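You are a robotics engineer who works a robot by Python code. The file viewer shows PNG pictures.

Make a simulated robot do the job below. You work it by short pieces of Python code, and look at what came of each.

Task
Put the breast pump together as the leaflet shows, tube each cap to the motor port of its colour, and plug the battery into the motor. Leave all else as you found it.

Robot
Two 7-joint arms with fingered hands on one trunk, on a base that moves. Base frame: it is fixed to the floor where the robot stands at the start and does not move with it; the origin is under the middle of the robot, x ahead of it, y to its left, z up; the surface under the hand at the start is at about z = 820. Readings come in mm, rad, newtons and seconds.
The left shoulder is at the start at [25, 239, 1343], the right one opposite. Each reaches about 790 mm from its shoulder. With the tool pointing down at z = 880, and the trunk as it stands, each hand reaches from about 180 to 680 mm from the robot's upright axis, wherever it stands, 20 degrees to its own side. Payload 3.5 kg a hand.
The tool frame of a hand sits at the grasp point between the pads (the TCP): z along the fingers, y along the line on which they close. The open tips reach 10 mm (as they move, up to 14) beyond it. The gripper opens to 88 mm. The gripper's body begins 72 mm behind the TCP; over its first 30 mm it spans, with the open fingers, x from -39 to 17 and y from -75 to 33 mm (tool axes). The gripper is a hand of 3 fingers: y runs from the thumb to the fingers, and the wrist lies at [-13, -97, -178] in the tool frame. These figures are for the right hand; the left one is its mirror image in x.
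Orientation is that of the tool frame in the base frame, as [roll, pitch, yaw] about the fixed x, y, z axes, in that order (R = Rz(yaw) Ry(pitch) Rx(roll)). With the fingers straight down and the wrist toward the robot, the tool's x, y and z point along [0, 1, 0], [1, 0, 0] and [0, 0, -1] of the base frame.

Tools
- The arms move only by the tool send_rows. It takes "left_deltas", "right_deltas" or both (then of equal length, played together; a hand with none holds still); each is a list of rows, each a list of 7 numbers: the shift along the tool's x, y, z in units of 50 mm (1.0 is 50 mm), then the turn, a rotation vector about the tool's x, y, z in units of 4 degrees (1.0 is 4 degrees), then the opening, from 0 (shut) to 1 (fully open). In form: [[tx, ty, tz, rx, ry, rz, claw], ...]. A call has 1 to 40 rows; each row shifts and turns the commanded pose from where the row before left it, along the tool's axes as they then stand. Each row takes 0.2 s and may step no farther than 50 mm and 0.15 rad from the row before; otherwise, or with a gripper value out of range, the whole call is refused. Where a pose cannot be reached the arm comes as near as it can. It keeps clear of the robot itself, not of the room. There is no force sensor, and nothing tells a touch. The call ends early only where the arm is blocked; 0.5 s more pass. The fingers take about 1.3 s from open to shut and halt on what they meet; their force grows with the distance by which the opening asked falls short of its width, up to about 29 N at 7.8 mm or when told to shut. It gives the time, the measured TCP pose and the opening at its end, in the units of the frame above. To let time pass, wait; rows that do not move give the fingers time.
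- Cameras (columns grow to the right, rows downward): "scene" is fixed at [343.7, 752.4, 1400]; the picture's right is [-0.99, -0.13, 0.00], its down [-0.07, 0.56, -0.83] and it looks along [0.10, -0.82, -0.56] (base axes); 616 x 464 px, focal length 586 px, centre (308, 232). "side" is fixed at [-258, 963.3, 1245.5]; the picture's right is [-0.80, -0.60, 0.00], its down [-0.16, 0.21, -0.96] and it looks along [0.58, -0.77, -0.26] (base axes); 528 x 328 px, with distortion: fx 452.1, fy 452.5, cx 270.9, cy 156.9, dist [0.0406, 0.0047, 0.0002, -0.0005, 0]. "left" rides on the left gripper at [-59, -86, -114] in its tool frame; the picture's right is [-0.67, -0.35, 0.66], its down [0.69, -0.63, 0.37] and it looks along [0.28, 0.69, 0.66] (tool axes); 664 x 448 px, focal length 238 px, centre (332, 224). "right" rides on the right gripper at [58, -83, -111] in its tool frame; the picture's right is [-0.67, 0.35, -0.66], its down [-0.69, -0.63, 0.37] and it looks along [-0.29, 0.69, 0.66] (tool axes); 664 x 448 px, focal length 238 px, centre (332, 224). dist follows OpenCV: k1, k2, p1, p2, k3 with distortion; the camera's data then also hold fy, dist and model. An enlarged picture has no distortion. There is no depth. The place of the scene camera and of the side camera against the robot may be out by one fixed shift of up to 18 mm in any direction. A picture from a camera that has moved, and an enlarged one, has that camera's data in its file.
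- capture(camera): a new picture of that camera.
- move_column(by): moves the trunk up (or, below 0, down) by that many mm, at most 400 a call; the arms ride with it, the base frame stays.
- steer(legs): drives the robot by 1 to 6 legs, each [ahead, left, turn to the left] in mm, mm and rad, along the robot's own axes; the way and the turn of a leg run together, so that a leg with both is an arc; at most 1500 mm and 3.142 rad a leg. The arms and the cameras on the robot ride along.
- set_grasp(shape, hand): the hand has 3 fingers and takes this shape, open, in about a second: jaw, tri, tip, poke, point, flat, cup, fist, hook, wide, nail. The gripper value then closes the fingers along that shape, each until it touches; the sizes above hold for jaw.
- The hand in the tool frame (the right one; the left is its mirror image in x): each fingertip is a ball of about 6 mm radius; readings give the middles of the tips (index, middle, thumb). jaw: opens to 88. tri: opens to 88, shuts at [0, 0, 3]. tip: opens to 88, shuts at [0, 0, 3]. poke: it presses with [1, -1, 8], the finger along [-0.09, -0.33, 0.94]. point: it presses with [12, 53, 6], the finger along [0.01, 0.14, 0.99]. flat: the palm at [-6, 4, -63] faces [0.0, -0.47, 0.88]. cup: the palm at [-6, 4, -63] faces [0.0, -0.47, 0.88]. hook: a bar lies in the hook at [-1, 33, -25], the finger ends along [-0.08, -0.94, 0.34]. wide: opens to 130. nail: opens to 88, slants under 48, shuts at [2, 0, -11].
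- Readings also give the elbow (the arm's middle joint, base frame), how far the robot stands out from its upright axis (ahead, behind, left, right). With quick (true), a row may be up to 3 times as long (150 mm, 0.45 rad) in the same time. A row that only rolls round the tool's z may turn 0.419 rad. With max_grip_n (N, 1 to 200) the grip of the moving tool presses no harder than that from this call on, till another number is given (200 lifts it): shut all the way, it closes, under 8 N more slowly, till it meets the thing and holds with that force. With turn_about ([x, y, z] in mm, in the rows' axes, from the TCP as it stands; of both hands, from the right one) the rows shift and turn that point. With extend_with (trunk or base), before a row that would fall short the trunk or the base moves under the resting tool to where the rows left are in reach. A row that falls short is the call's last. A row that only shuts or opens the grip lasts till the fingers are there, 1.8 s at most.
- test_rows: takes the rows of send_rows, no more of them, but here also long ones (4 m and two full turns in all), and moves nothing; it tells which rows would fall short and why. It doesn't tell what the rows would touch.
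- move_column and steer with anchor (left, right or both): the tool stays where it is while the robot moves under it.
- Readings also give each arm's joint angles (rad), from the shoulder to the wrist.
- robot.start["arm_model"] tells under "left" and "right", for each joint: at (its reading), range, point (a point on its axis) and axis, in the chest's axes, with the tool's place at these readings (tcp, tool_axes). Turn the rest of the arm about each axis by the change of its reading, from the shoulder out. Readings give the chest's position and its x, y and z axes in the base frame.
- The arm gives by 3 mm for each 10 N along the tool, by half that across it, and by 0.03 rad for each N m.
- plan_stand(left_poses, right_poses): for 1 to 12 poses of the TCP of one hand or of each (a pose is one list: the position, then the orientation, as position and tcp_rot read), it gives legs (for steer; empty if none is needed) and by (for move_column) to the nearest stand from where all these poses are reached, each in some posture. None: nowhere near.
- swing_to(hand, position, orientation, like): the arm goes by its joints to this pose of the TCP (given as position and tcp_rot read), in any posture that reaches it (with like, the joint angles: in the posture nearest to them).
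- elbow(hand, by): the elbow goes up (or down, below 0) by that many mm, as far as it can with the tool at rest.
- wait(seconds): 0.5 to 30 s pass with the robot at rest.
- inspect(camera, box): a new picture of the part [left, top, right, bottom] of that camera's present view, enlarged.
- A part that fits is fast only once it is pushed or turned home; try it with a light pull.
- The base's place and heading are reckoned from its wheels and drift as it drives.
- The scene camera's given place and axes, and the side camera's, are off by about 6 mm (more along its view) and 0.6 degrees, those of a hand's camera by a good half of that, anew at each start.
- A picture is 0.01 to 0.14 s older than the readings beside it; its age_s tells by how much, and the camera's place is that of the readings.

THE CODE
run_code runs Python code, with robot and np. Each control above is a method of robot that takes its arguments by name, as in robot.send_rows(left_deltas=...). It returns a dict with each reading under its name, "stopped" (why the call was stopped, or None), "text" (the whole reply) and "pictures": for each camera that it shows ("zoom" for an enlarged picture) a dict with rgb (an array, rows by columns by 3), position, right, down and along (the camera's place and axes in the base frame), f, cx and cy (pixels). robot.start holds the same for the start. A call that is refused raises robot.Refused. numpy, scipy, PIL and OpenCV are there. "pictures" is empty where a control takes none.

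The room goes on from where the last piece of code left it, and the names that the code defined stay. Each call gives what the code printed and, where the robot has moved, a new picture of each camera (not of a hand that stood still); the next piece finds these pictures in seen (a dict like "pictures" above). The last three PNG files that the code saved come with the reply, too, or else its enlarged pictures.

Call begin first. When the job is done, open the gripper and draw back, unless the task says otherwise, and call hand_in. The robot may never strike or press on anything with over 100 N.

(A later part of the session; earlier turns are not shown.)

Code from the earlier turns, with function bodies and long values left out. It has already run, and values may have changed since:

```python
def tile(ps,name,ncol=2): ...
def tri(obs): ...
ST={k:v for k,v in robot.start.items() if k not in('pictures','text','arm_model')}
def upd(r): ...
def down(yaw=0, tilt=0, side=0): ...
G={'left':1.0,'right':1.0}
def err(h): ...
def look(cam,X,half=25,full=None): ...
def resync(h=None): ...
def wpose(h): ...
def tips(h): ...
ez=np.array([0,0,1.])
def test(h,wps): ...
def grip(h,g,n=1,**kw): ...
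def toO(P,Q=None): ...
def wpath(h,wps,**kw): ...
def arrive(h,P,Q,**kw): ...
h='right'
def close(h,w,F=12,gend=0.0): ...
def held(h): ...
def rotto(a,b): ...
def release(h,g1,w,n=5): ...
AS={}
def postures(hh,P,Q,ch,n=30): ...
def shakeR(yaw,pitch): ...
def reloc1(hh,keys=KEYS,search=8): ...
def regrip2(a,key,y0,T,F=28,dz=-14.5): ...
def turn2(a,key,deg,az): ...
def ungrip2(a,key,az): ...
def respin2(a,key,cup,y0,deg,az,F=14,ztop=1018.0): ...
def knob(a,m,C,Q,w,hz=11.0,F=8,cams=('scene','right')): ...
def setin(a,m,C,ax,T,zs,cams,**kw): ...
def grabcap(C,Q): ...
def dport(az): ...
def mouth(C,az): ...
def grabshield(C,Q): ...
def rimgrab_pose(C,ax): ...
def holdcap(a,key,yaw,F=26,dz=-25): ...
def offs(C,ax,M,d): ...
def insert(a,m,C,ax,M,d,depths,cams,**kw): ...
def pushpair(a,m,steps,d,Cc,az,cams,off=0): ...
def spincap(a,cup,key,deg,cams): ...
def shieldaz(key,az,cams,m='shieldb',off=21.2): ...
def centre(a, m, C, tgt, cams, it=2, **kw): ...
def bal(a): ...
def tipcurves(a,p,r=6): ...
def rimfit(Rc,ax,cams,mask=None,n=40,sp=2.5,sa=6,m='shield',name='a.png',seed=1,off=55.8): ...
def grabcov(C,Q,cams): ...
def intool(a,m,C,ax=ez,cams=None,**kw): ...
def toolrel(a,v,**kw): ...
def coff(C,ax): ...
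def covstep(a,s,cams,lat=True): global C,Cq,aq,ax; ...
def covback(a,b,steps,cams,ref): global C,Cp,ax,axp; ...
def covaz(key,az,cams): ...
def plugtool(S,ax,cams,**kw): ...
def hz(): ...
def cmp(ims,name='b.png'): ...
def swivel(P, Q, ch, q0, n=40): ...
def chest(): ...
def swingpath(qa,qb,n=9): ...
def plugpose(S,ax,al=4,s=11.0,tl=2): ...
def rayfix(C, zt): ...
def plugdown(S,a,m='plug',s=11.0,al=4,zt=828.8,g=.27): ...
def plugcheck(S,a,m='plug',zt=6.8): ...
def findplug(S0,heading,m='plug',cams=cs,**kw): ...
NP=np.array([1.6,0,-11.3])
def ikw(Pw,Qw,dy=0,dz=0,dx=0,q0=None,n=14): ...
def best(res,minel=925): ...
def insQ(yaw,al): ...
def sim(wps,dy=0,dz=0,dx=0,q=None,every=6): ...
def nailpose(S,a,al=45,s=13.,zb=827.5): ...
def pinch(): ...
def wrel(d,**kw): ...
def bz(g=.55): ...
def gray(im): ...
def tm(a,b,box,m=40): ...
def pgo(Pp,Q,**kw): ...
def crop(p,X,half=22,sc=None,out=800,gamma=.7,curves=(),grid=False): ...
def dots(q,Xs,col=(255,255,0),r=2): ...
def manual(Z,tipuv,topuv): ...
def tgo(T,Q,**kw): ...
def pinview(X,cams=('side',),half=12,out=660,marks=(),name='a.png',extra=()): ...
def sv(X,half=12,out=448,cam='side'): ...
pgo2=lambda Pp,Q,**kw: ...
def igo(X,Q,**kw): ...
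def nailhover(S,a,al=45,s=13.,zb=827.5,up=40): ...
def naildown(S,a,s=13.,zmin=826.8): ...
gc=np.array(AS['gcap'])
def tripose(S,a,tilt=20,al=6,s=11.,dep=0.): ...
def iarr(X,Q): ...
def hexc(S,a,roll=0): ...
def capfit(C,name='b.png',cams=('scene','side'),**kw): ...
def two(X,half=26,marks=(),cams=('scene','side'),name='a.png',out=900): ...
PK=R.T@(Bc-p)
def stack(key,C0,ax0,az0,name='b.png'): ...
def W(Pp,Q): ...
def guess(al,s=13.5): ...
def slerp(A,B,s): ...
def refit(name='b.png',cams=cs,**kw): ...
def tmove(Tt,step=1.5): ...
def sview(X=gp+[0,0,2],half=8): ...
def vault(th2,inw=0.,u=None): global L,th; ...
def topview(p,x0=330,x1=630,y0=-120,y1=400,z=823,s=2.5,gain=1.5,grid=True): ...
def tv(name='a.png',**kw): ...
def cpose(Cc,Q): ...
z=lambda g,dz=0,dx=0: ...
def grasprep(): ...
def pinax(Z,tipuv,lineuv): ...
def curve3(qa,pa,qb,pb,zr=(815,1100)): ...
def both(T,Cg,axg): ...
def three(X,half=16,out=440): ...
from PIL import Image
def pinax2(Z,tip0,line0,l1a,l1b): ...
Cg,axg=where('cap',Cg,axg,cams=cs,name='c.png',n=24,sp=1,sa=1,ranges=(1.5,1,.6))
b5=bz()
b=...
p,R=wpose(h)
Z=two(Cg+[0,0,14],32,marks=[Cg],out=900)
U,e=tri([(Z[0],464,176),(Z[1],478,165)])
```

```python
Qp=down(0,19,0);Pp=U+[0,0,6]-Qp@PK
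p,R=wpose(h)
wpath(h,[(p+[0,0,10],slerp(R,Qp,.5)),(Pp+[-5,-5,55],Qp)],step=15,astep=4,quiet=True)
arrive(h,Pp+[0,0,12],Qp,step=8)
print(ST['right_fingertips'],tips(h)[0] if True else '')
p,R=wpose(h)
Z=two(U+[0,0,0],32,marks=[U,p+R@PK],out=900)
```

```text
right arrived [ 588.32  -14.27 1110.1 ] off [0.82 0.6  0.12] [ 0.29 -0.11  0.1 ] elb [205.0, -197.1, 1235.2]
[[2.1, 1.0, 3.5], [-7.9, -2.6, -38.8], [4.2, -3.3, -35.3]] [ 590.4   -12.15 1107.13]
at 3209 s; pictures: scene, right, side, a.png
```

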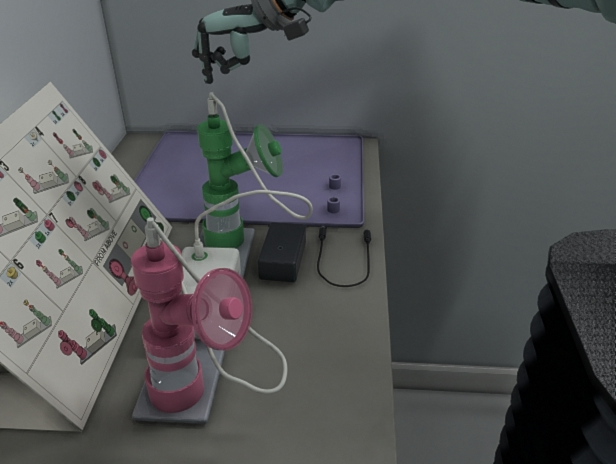

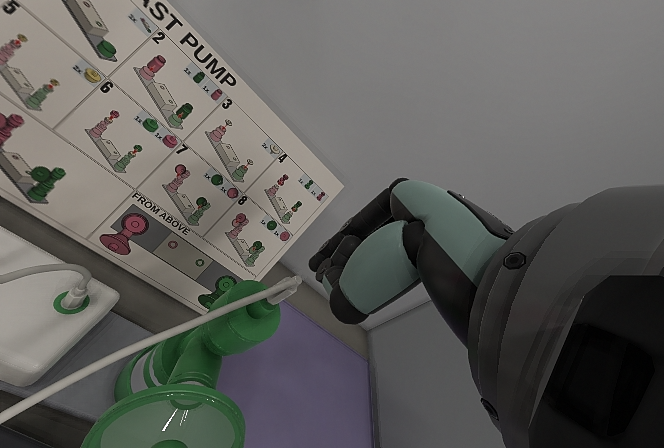

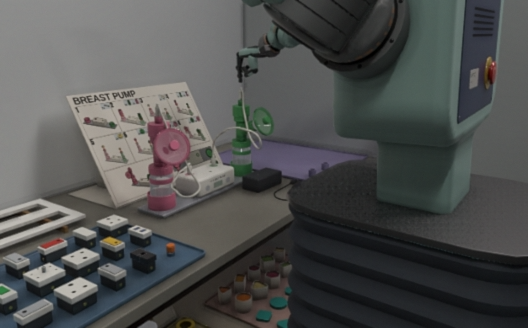

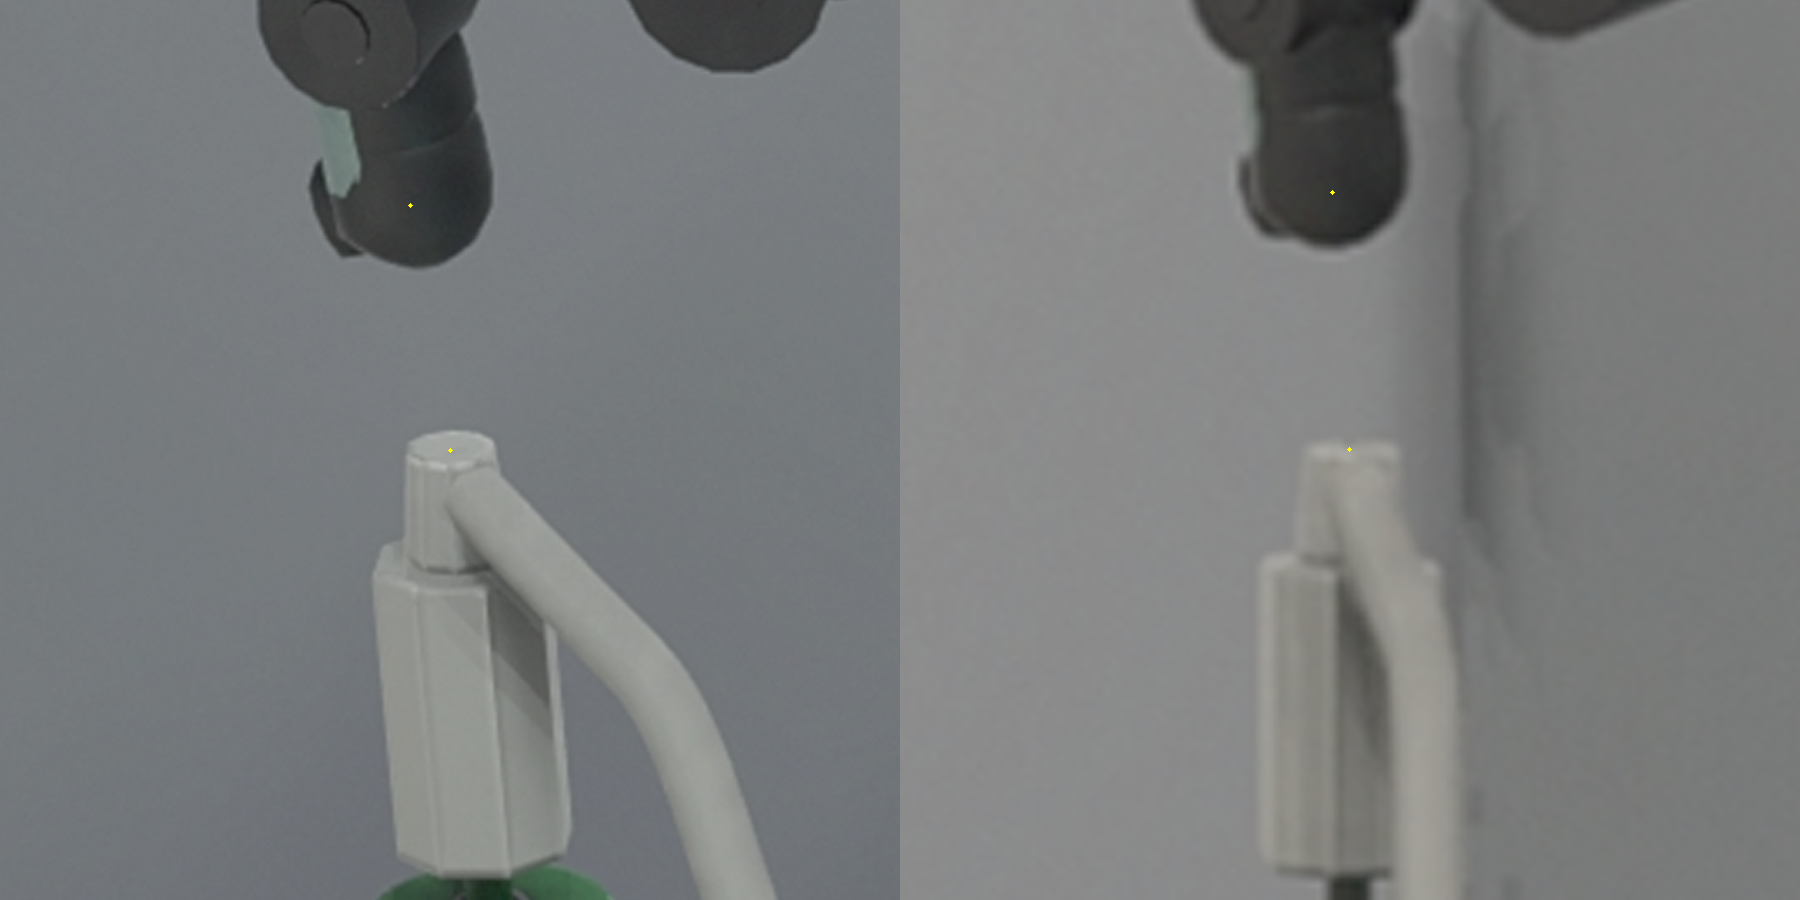

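```python
Bc,e=tri([(Z[0],413,188),(Z[1],431,172)]);U,e2=tri([(Z[0],451,449),(Z[1],453,451)]);print(Bc,e,U,e2)
d=U+[0,0,5.6]-Bc;print(d)
wrel([d[0],d[1],d[2]/2]);wrel([0,0,d[2]/2+1.5]);e0=err(h)[0];print(e0)
Z=two(U+[0,0,-12],32,marks=[U],out=900)
```

```text
[ 589.53  -12.34 1106.64] [0.01 0.01] [ 589.32  -14.12 1086.86] [0.02 0.02]
[ -0.21  -1.79 -14.17]
[ 0.95 -3.35 -1.84]
at 3211 s; pictures: scene, right, side, a.png
```

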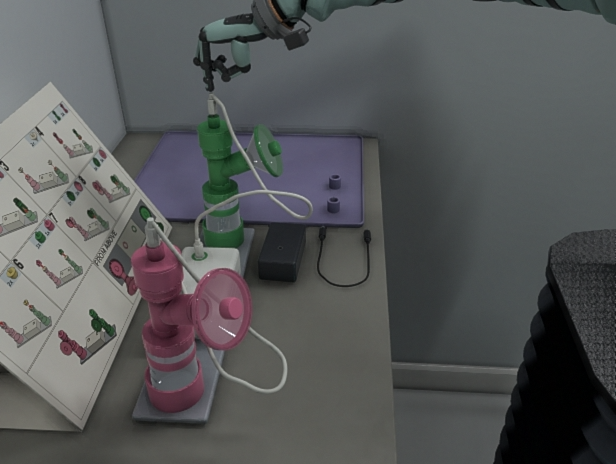

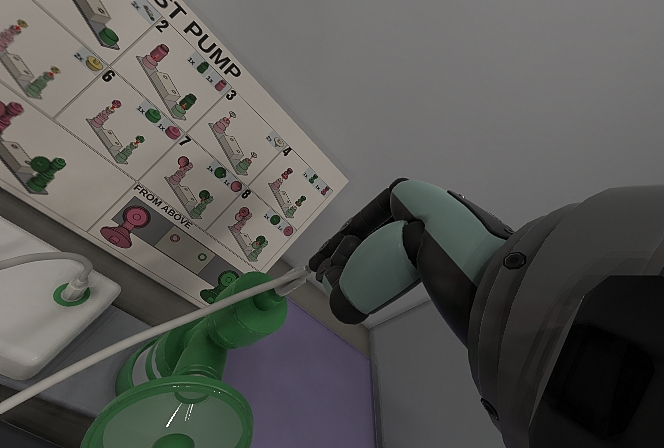

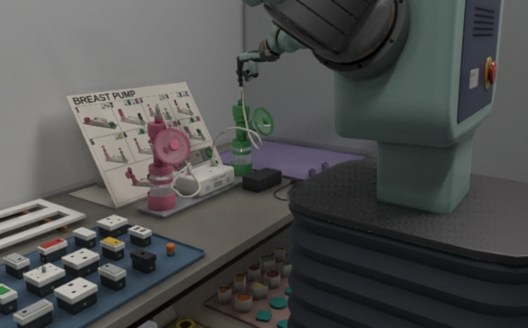

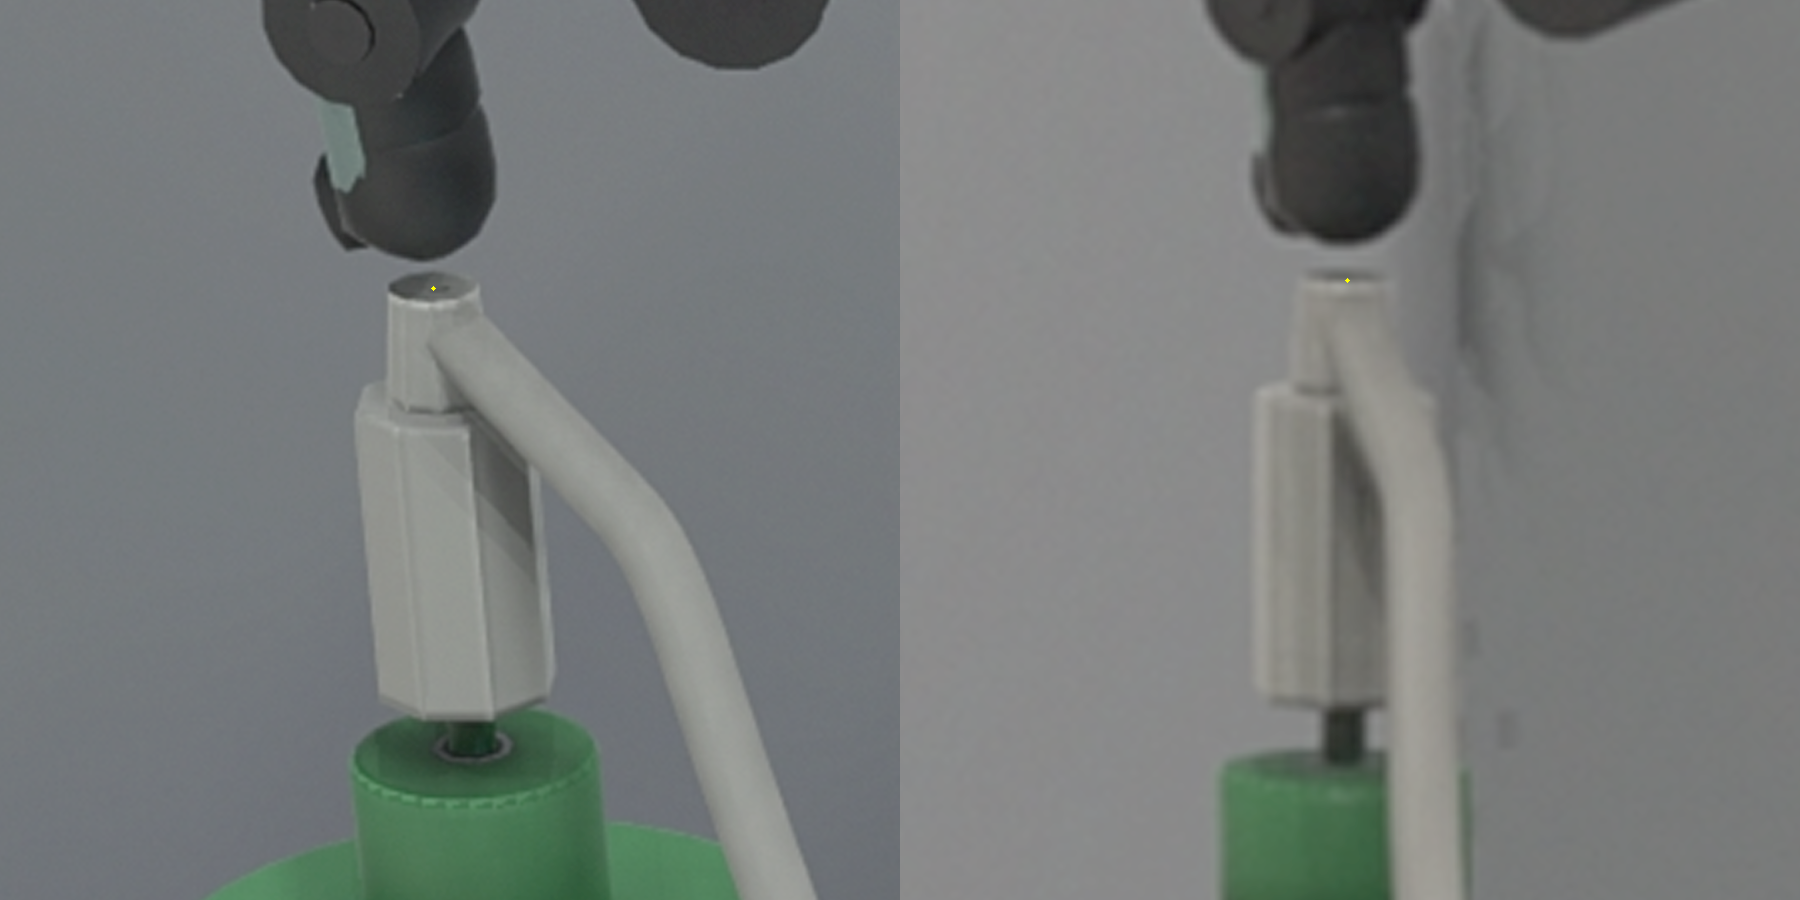

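```python
X=U+[0,0,-12];Z0=Z
wrel([-.2,0,-2])
for i in range(7):
    wrel([0,0,-1.5]);e=err(h)[0]-e0
    Z=[crop(look(c,X,32),X,32,out=900) for c in ('scene','side')]
    s0=tm(Z0[0]['rgb'],Z[0]['rgb'],(330,790,630,890),60);s1=tm(Z0[1]['rgb'],Z[1]['rgb'],(290,780,420,890),60);s2=tm(Z0[1]['rgb'],Z[1]['rgb'],(330,600,470,725),80)
    print(i,e,'cap',s0,s1,'plug',s2,ST['right_fingertips'][0])
    if e[2]>7 or abs(s0[0])>45 or abs(s1[0])>45: break
tile(Z,'a.png',2)
```

```text
0 [-0.2  0.8  0.6] cap [ 1.91 -4.77  0.98] [ 7.8  -1.31  1.  ] plug [ 9.1  -0.63  1.  ] [2.3, 1.1, 3.9]
1 [-0.2  1.1  1.9] cap [20.34 -2.97  0.98] [18.97  0.79  1.  ] plug [23.22  3.14  0.99] [1.9, -2.4, 1.4]
2 [-0.7  0.8  3.4] cap [-32.04  -5.12   0.97] [-18.72  -1.89   1.  ] plug [-18.54  -0.31   1.  ] [0.9, 3.1, 4.5]
3 [-0.7  0.4  4.5] cap [11.91 -2.6   0.98] [16.72  0.75  0.99] plug [23.25  5.44  0.99] [2.5, 0.5, 2.0]
4 [-0.2  0.7  6. ] cap [60.    1.69  0.37] [60.    6.3   0.97] plug [74.37 12.36  0.98] [2.4, -6.6, -0.8]
at 3219 s; pictures: scene, right, side, a.png
```

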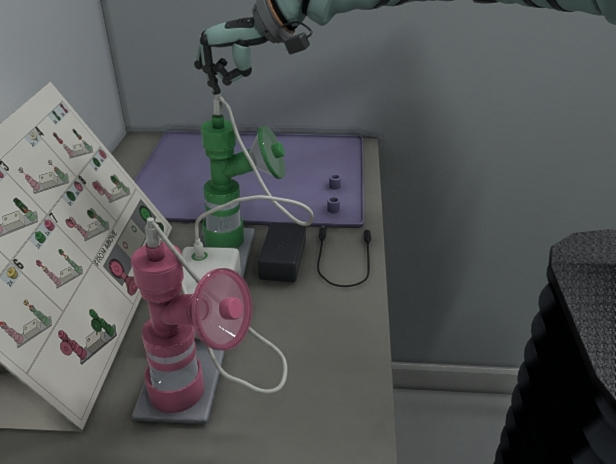

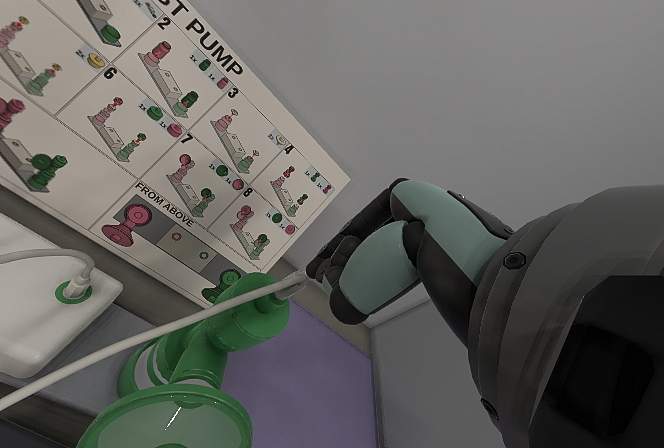

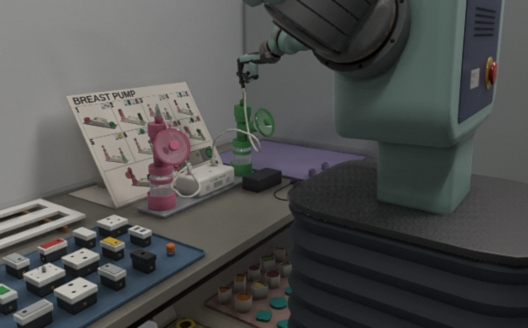

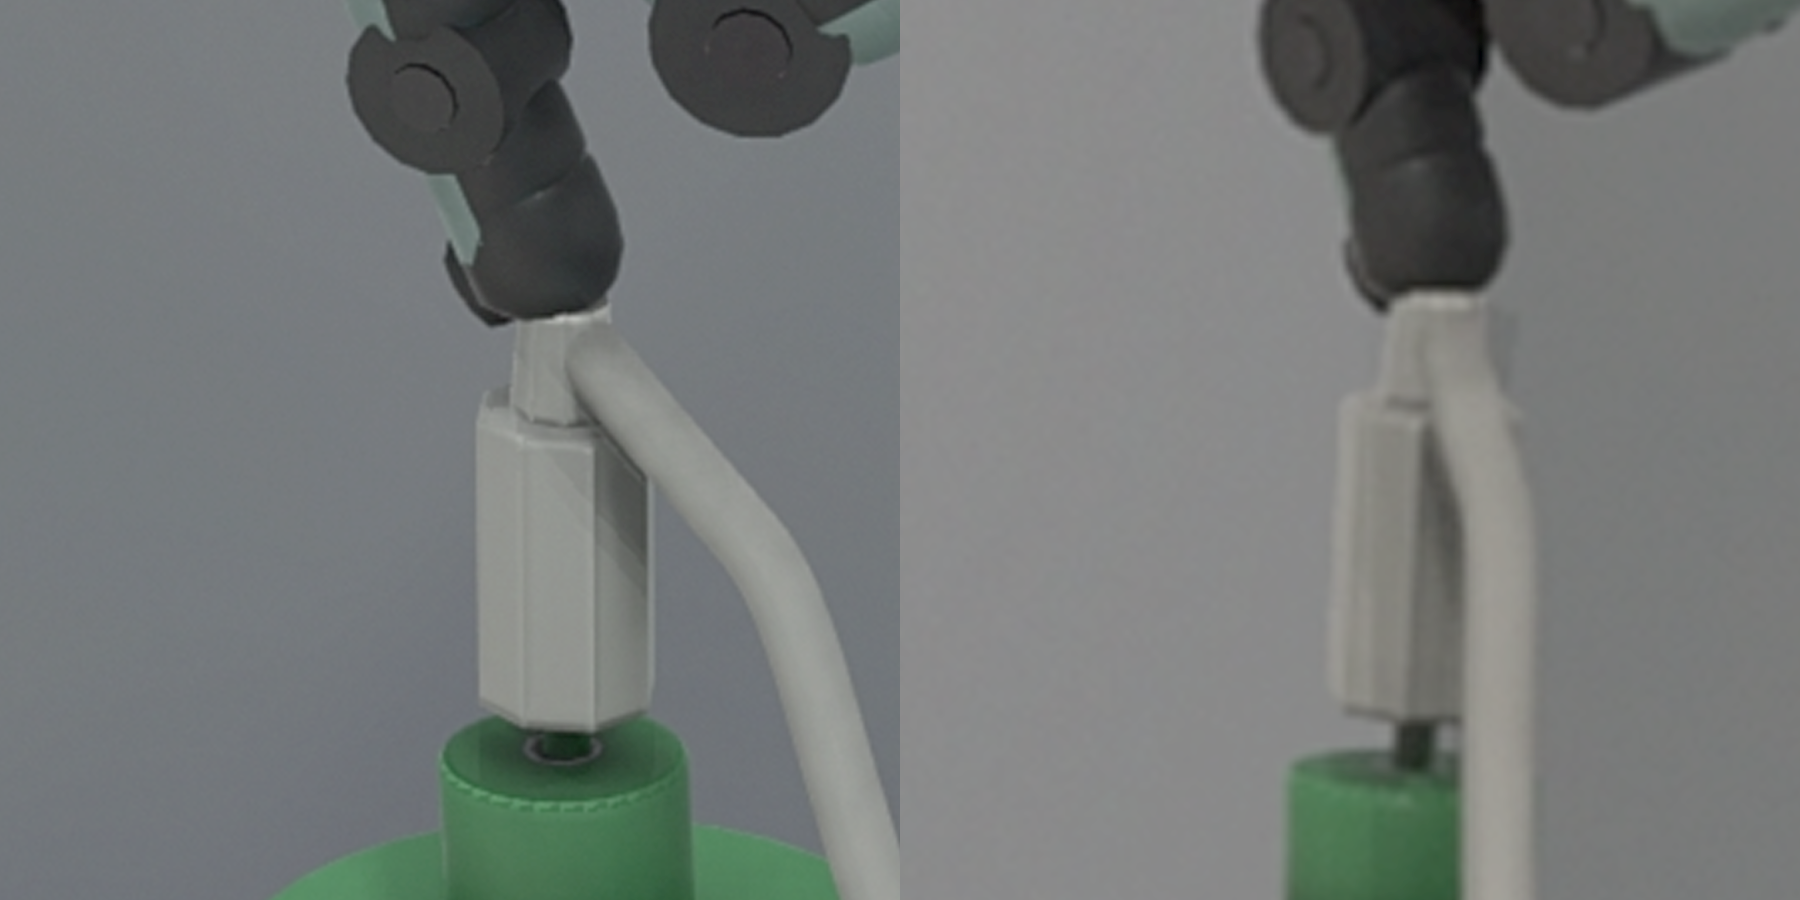

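```python
for i in range(4):
    wrel([.5,0,2.2]);print(err(h)[0]-e0,ST['right_fingertips'][0])
wrel([0,0,6])
Z=two(X,32,marks=[U],out=900)
```

```text
[-1.1  0.6  2.8] [2.9, -5.3, 0.0]
[0.6 1.2 1.2] [3.7, -4.1, -0.4]
[-0.4 -0.1  0.6] [2.8, -8.0, -1.2]
[-0.2  0.6 -0.4] [2.3, -2.1, 2.1]
at 3225 s; pictures: scene, right, side, a.png
```

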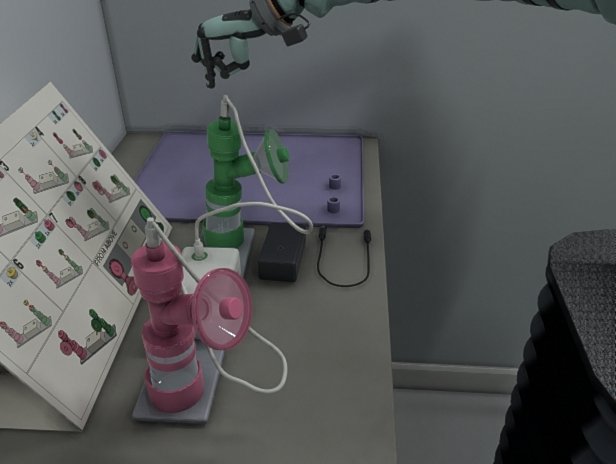

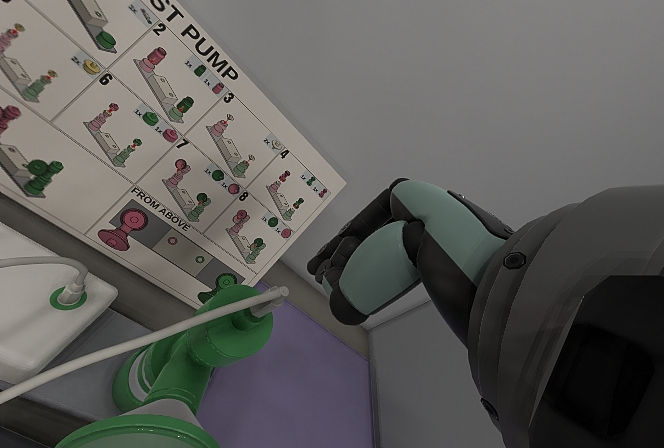

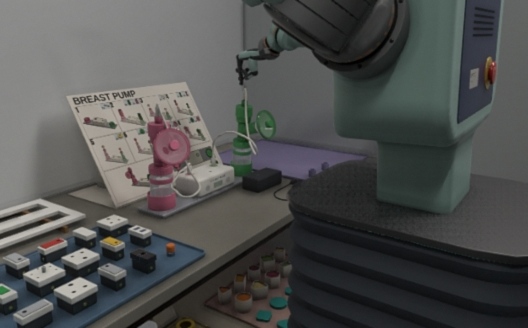

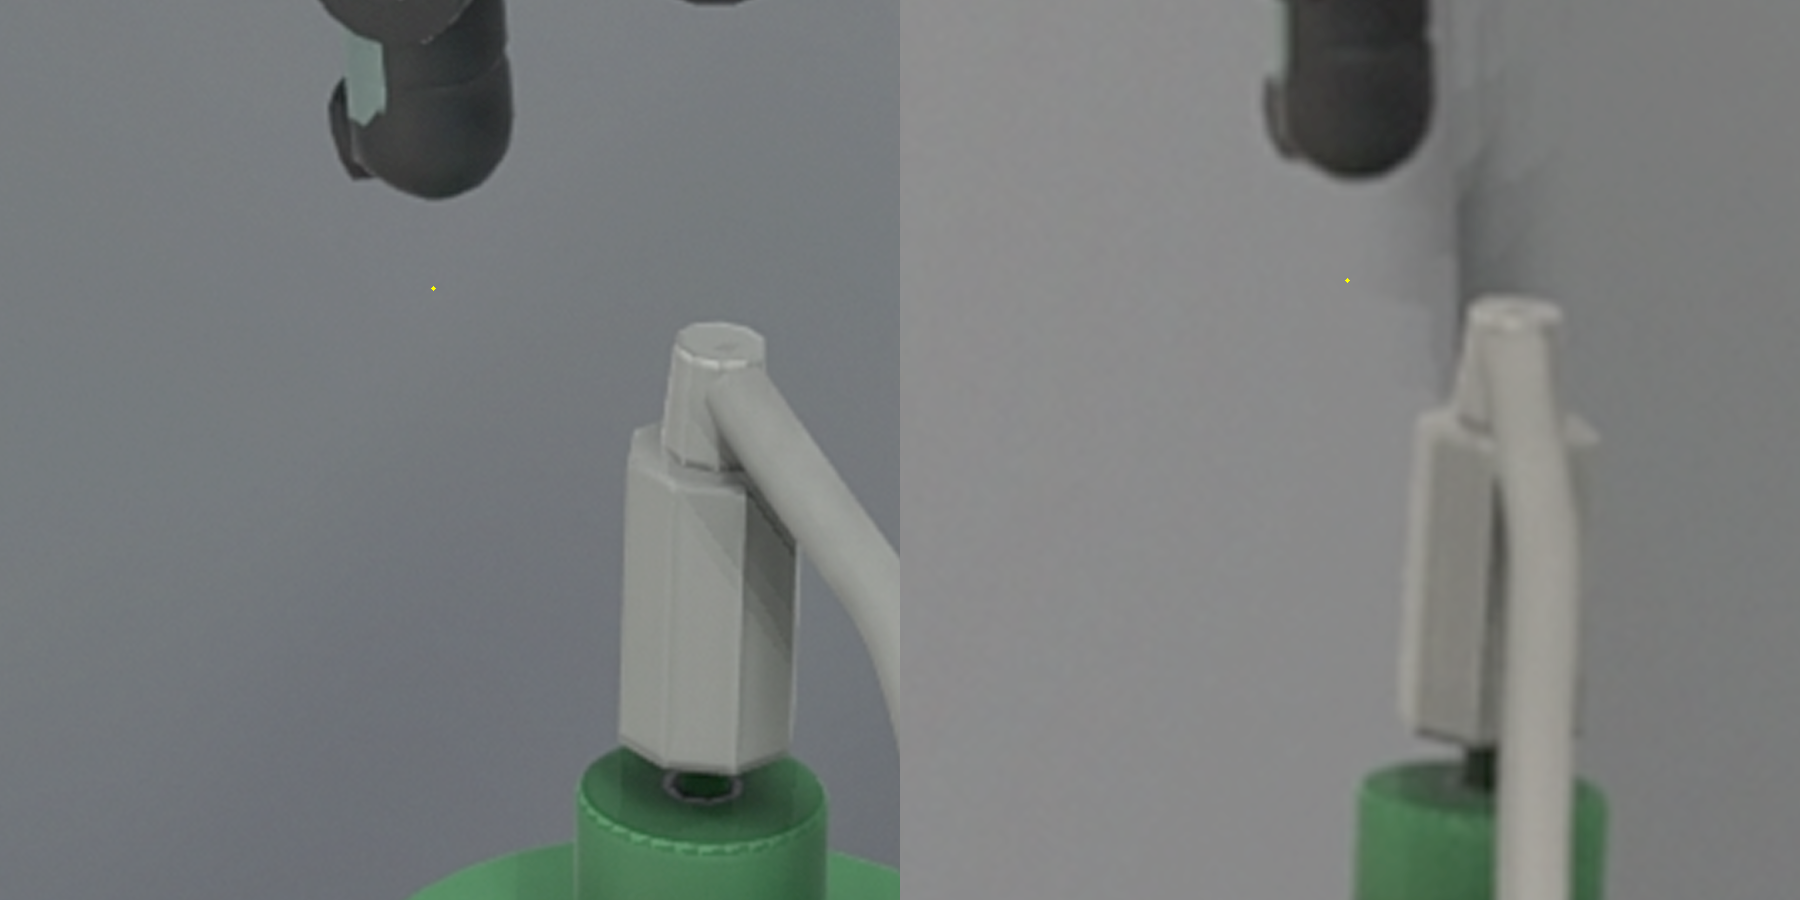

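```python
U,e=tri([(Z[0],719,343),(Z[1],614,313)]);Hh,e2=tri([(Z[0],703,787),(Z[1],581,786)]);print(U,e,Hh,e2)
wrel([0,0,25]);wrel([-20,-10,20])
print(AS.keys())
Cg,axg,azg=stack('g',Hh,np.array([-.07,.01,1])/1.0025,0)
print(NP)
```

```text
[ 566.47   -5.36 1087.14] [0.09 0.09] [ 570.84   -6.36 1053.47] [0.02 0.02]
dict_keys(['pbot', 'gbot', 'gvalve', 'pvalve', 'pconn', 'gconn', 'pdia', 'gdia', 'pcap', 'gcap'])
cap score 183/380 C [ 571.08   -6.98 1053.15] ax [-6.51  2.43 83.04]
cov score 149/303 C [482.97 -14.84 997.09] ax [-70.55  -2.27  19.31]
az 3.5 base [596.27 -16.42 832.78]
  along -52.2 lateral [0.22 0.01 0.48] angle 0.7
[  1.6   0.  -11.3]
at 3228 s; pictures: scene, right, side, b.png, c.png
```

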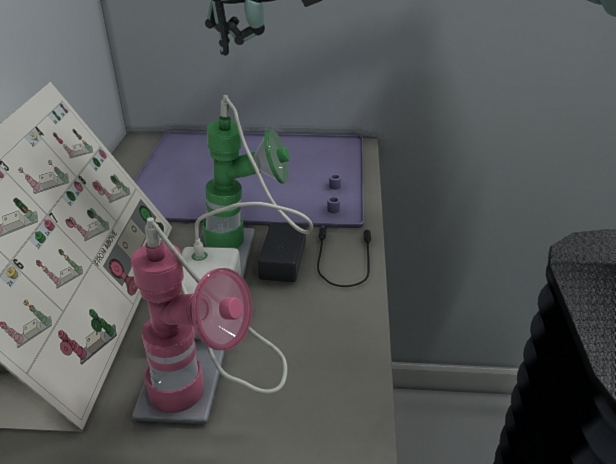

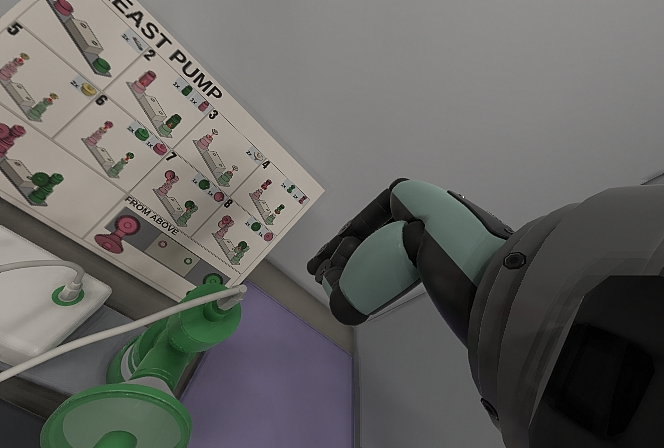

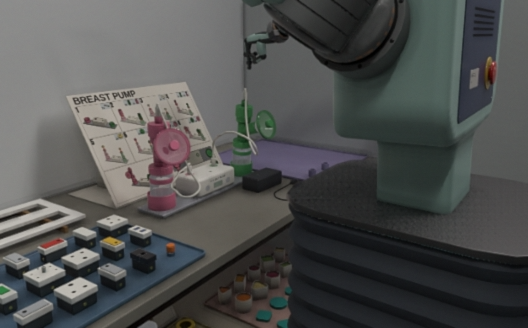

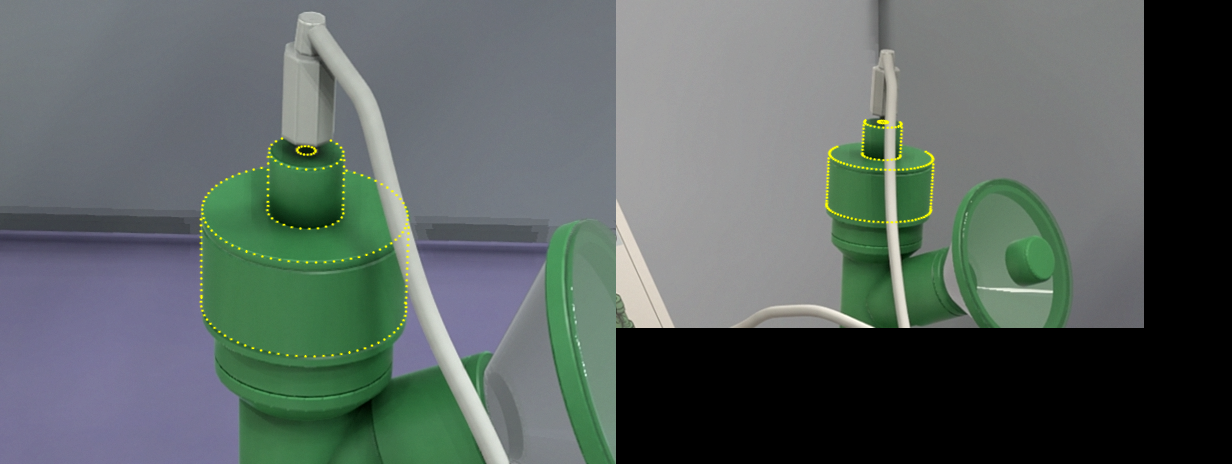

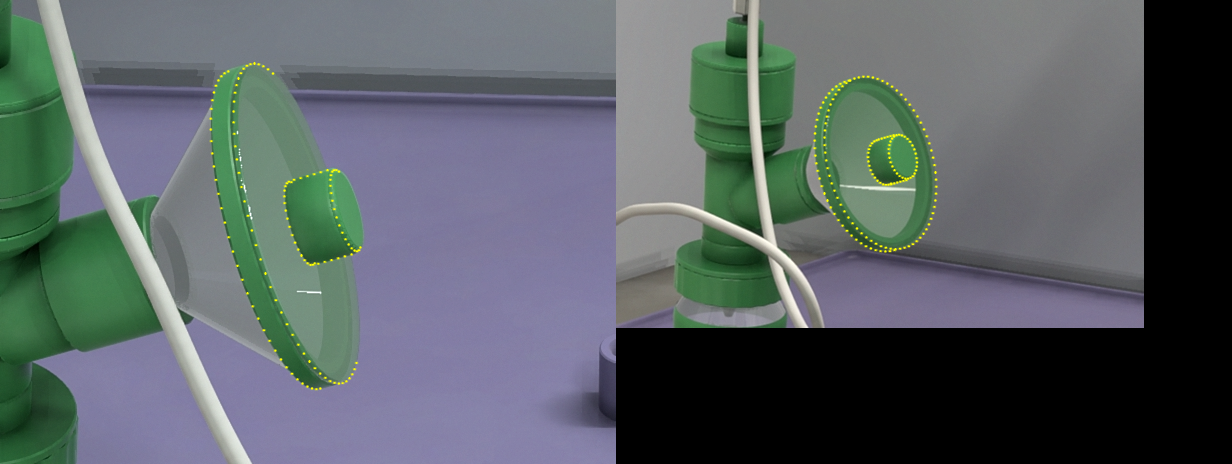

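```python
upd(robot.set_grasp(shape='nail',hand=h));G[h]=1.0
grip(h,.30,2,max_grip_n=10)
au=(U-Hh)/np.linalg.norm(U-Hh);Pn=U-14.5*au;D=rotto(ez,au);print(Pn,au,gc)
for yaw in (60,75,90,105,-20):
    Qn=D@insQ(yaw,48)
    print(yaw,test(h,[toO(*W(Pn-Qn[:,2]*50+[0,0,10],Qn)),toO(*W(Pn,Qn)),toO(*W([592,-13,1066],insQ(yaw,48)))]))
```

```text
right width 26.5 [[1.0, 18.5, -11.3], [-7.9, -2.6, -38.8], [0.7, -20.3, -11.8]]
[ 568.34   -5.78 1072.77] [-0.13  0.03  0.99] [ 592.51  -14.3  1052.43]
60 every row is in reach
75 every row is in reach
90 every row is in reach
105 every row is in reach
-20 every row is in reach
at 3231 s; pictures: scene, right, side
```

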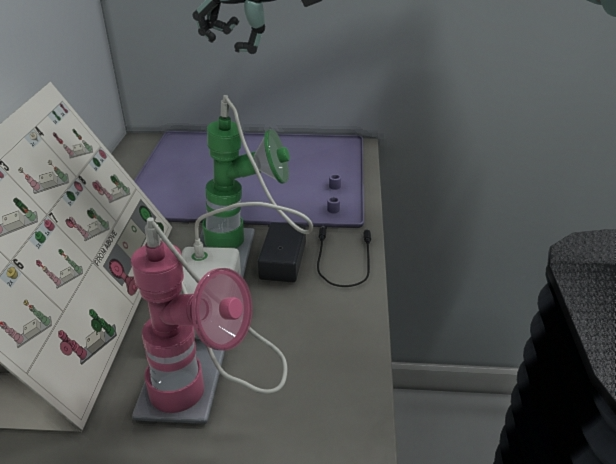

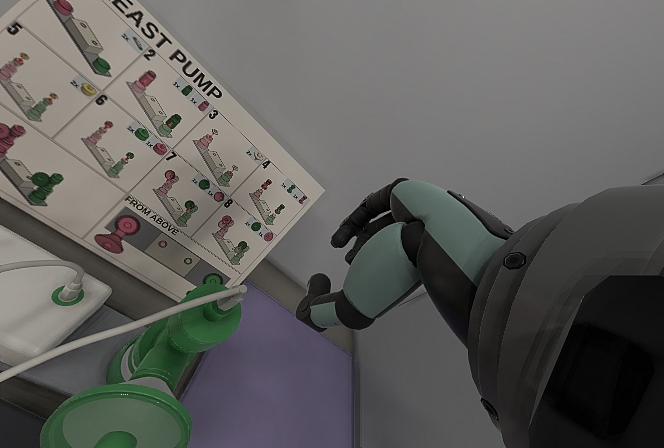

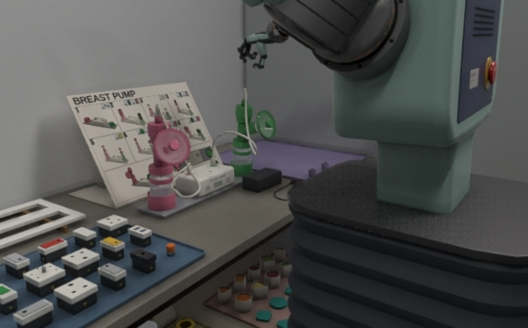

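```python
Qn=D@insQ(90,48)
wpath(h,[W(Pn-Qn[:,2]*60+[0,0,25],Qn),W(Pn-Qn[:,2]*30,Qn)],step=12,astep=4,quiet=True)
arrive(h,*W(Pn-Qn[:,2]*16,Qn),step=6);print(pinch())
Z=two(Pn,36,marks=[Pn,pinch()],out=900);Image.fromarray(bz()).save('c.png')
```

```text
right arrived [ 569.12  -10.46 1074.7 ] off [ 1.1  -0.41 -0.6 ] [-0.18 -0.11  0.16] elb [176.0, -208.4, 1197.7]
[ 567.43  -17.04 1083.99]
at 3237 s; pictures: scene, right, side, a.png, c.png
```

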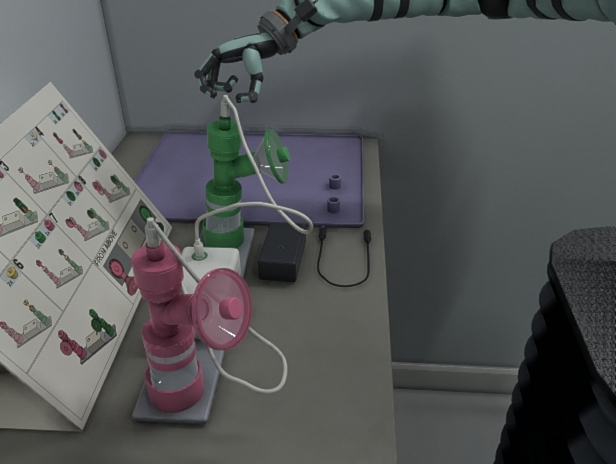

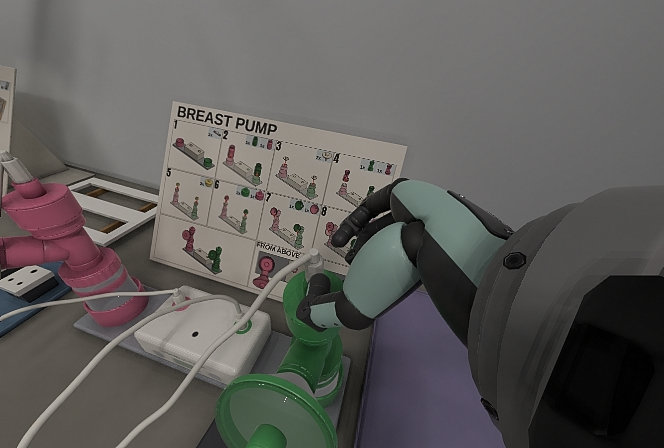

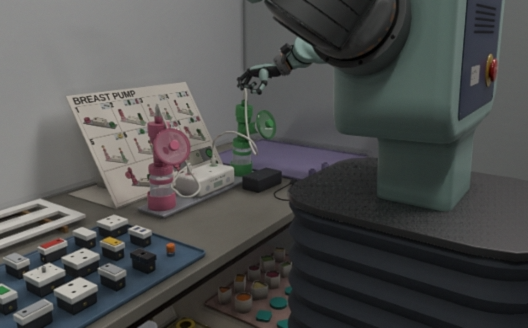

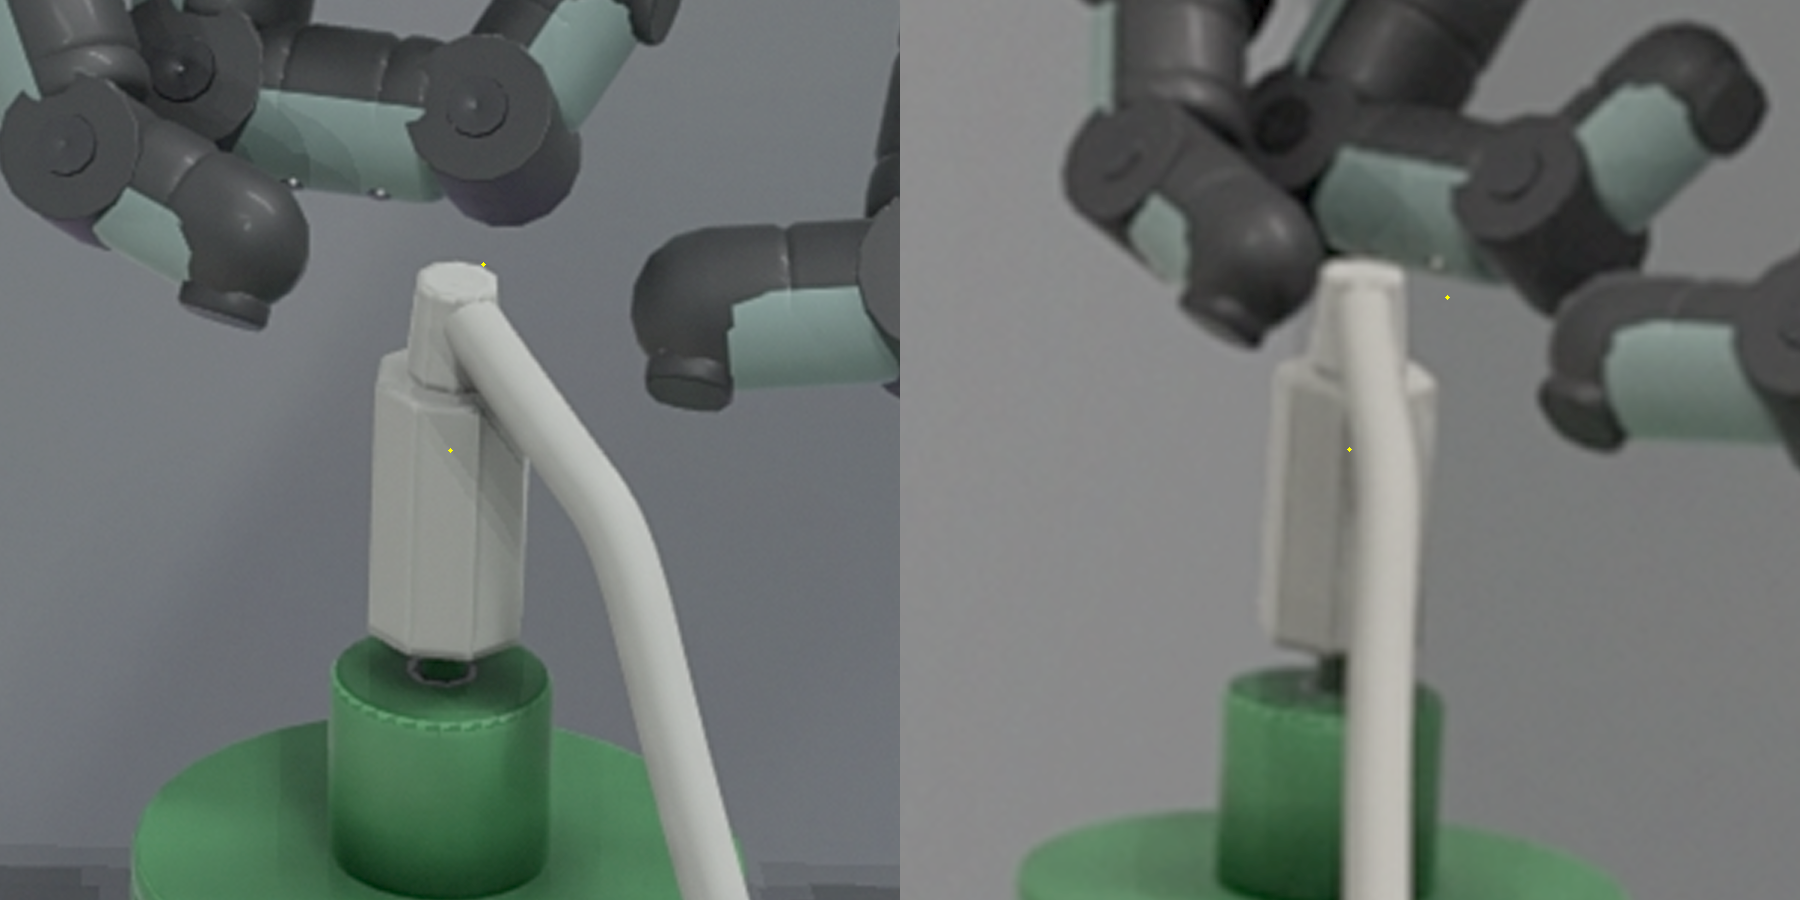

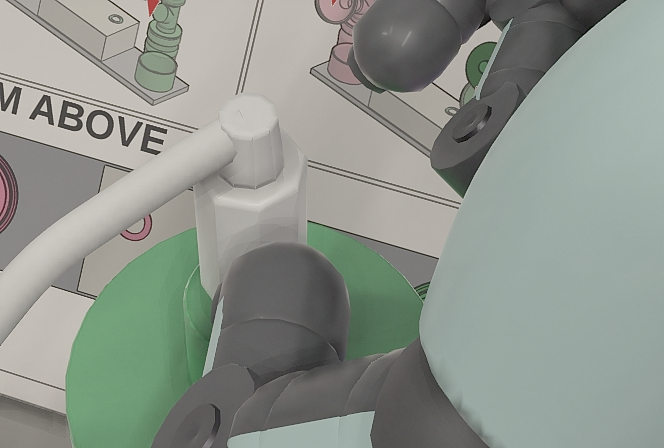

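```python
d=Pn-pinch();wrel(d/2,step=4);wrel(d/2,step=4);print(pinch()-Pn)
close(h,11,F=10)
print(pinch()-Pn)
Z=two(Pn,36,marks=[Pn,pinch()],out=900);b6=bz();Image.fromarray(b6).save('c.png')
```

```text
[1.49 0.54 1.42]
right closed 10.0 [[3.8, 10.5, -11.0], [-7.5, -2.0, -47.6], [2.4, -11.0, -12.7]]
[1.42 1.85 3.16]
at 3242 s; pictures: scene, right, side, a.png, c.png
```

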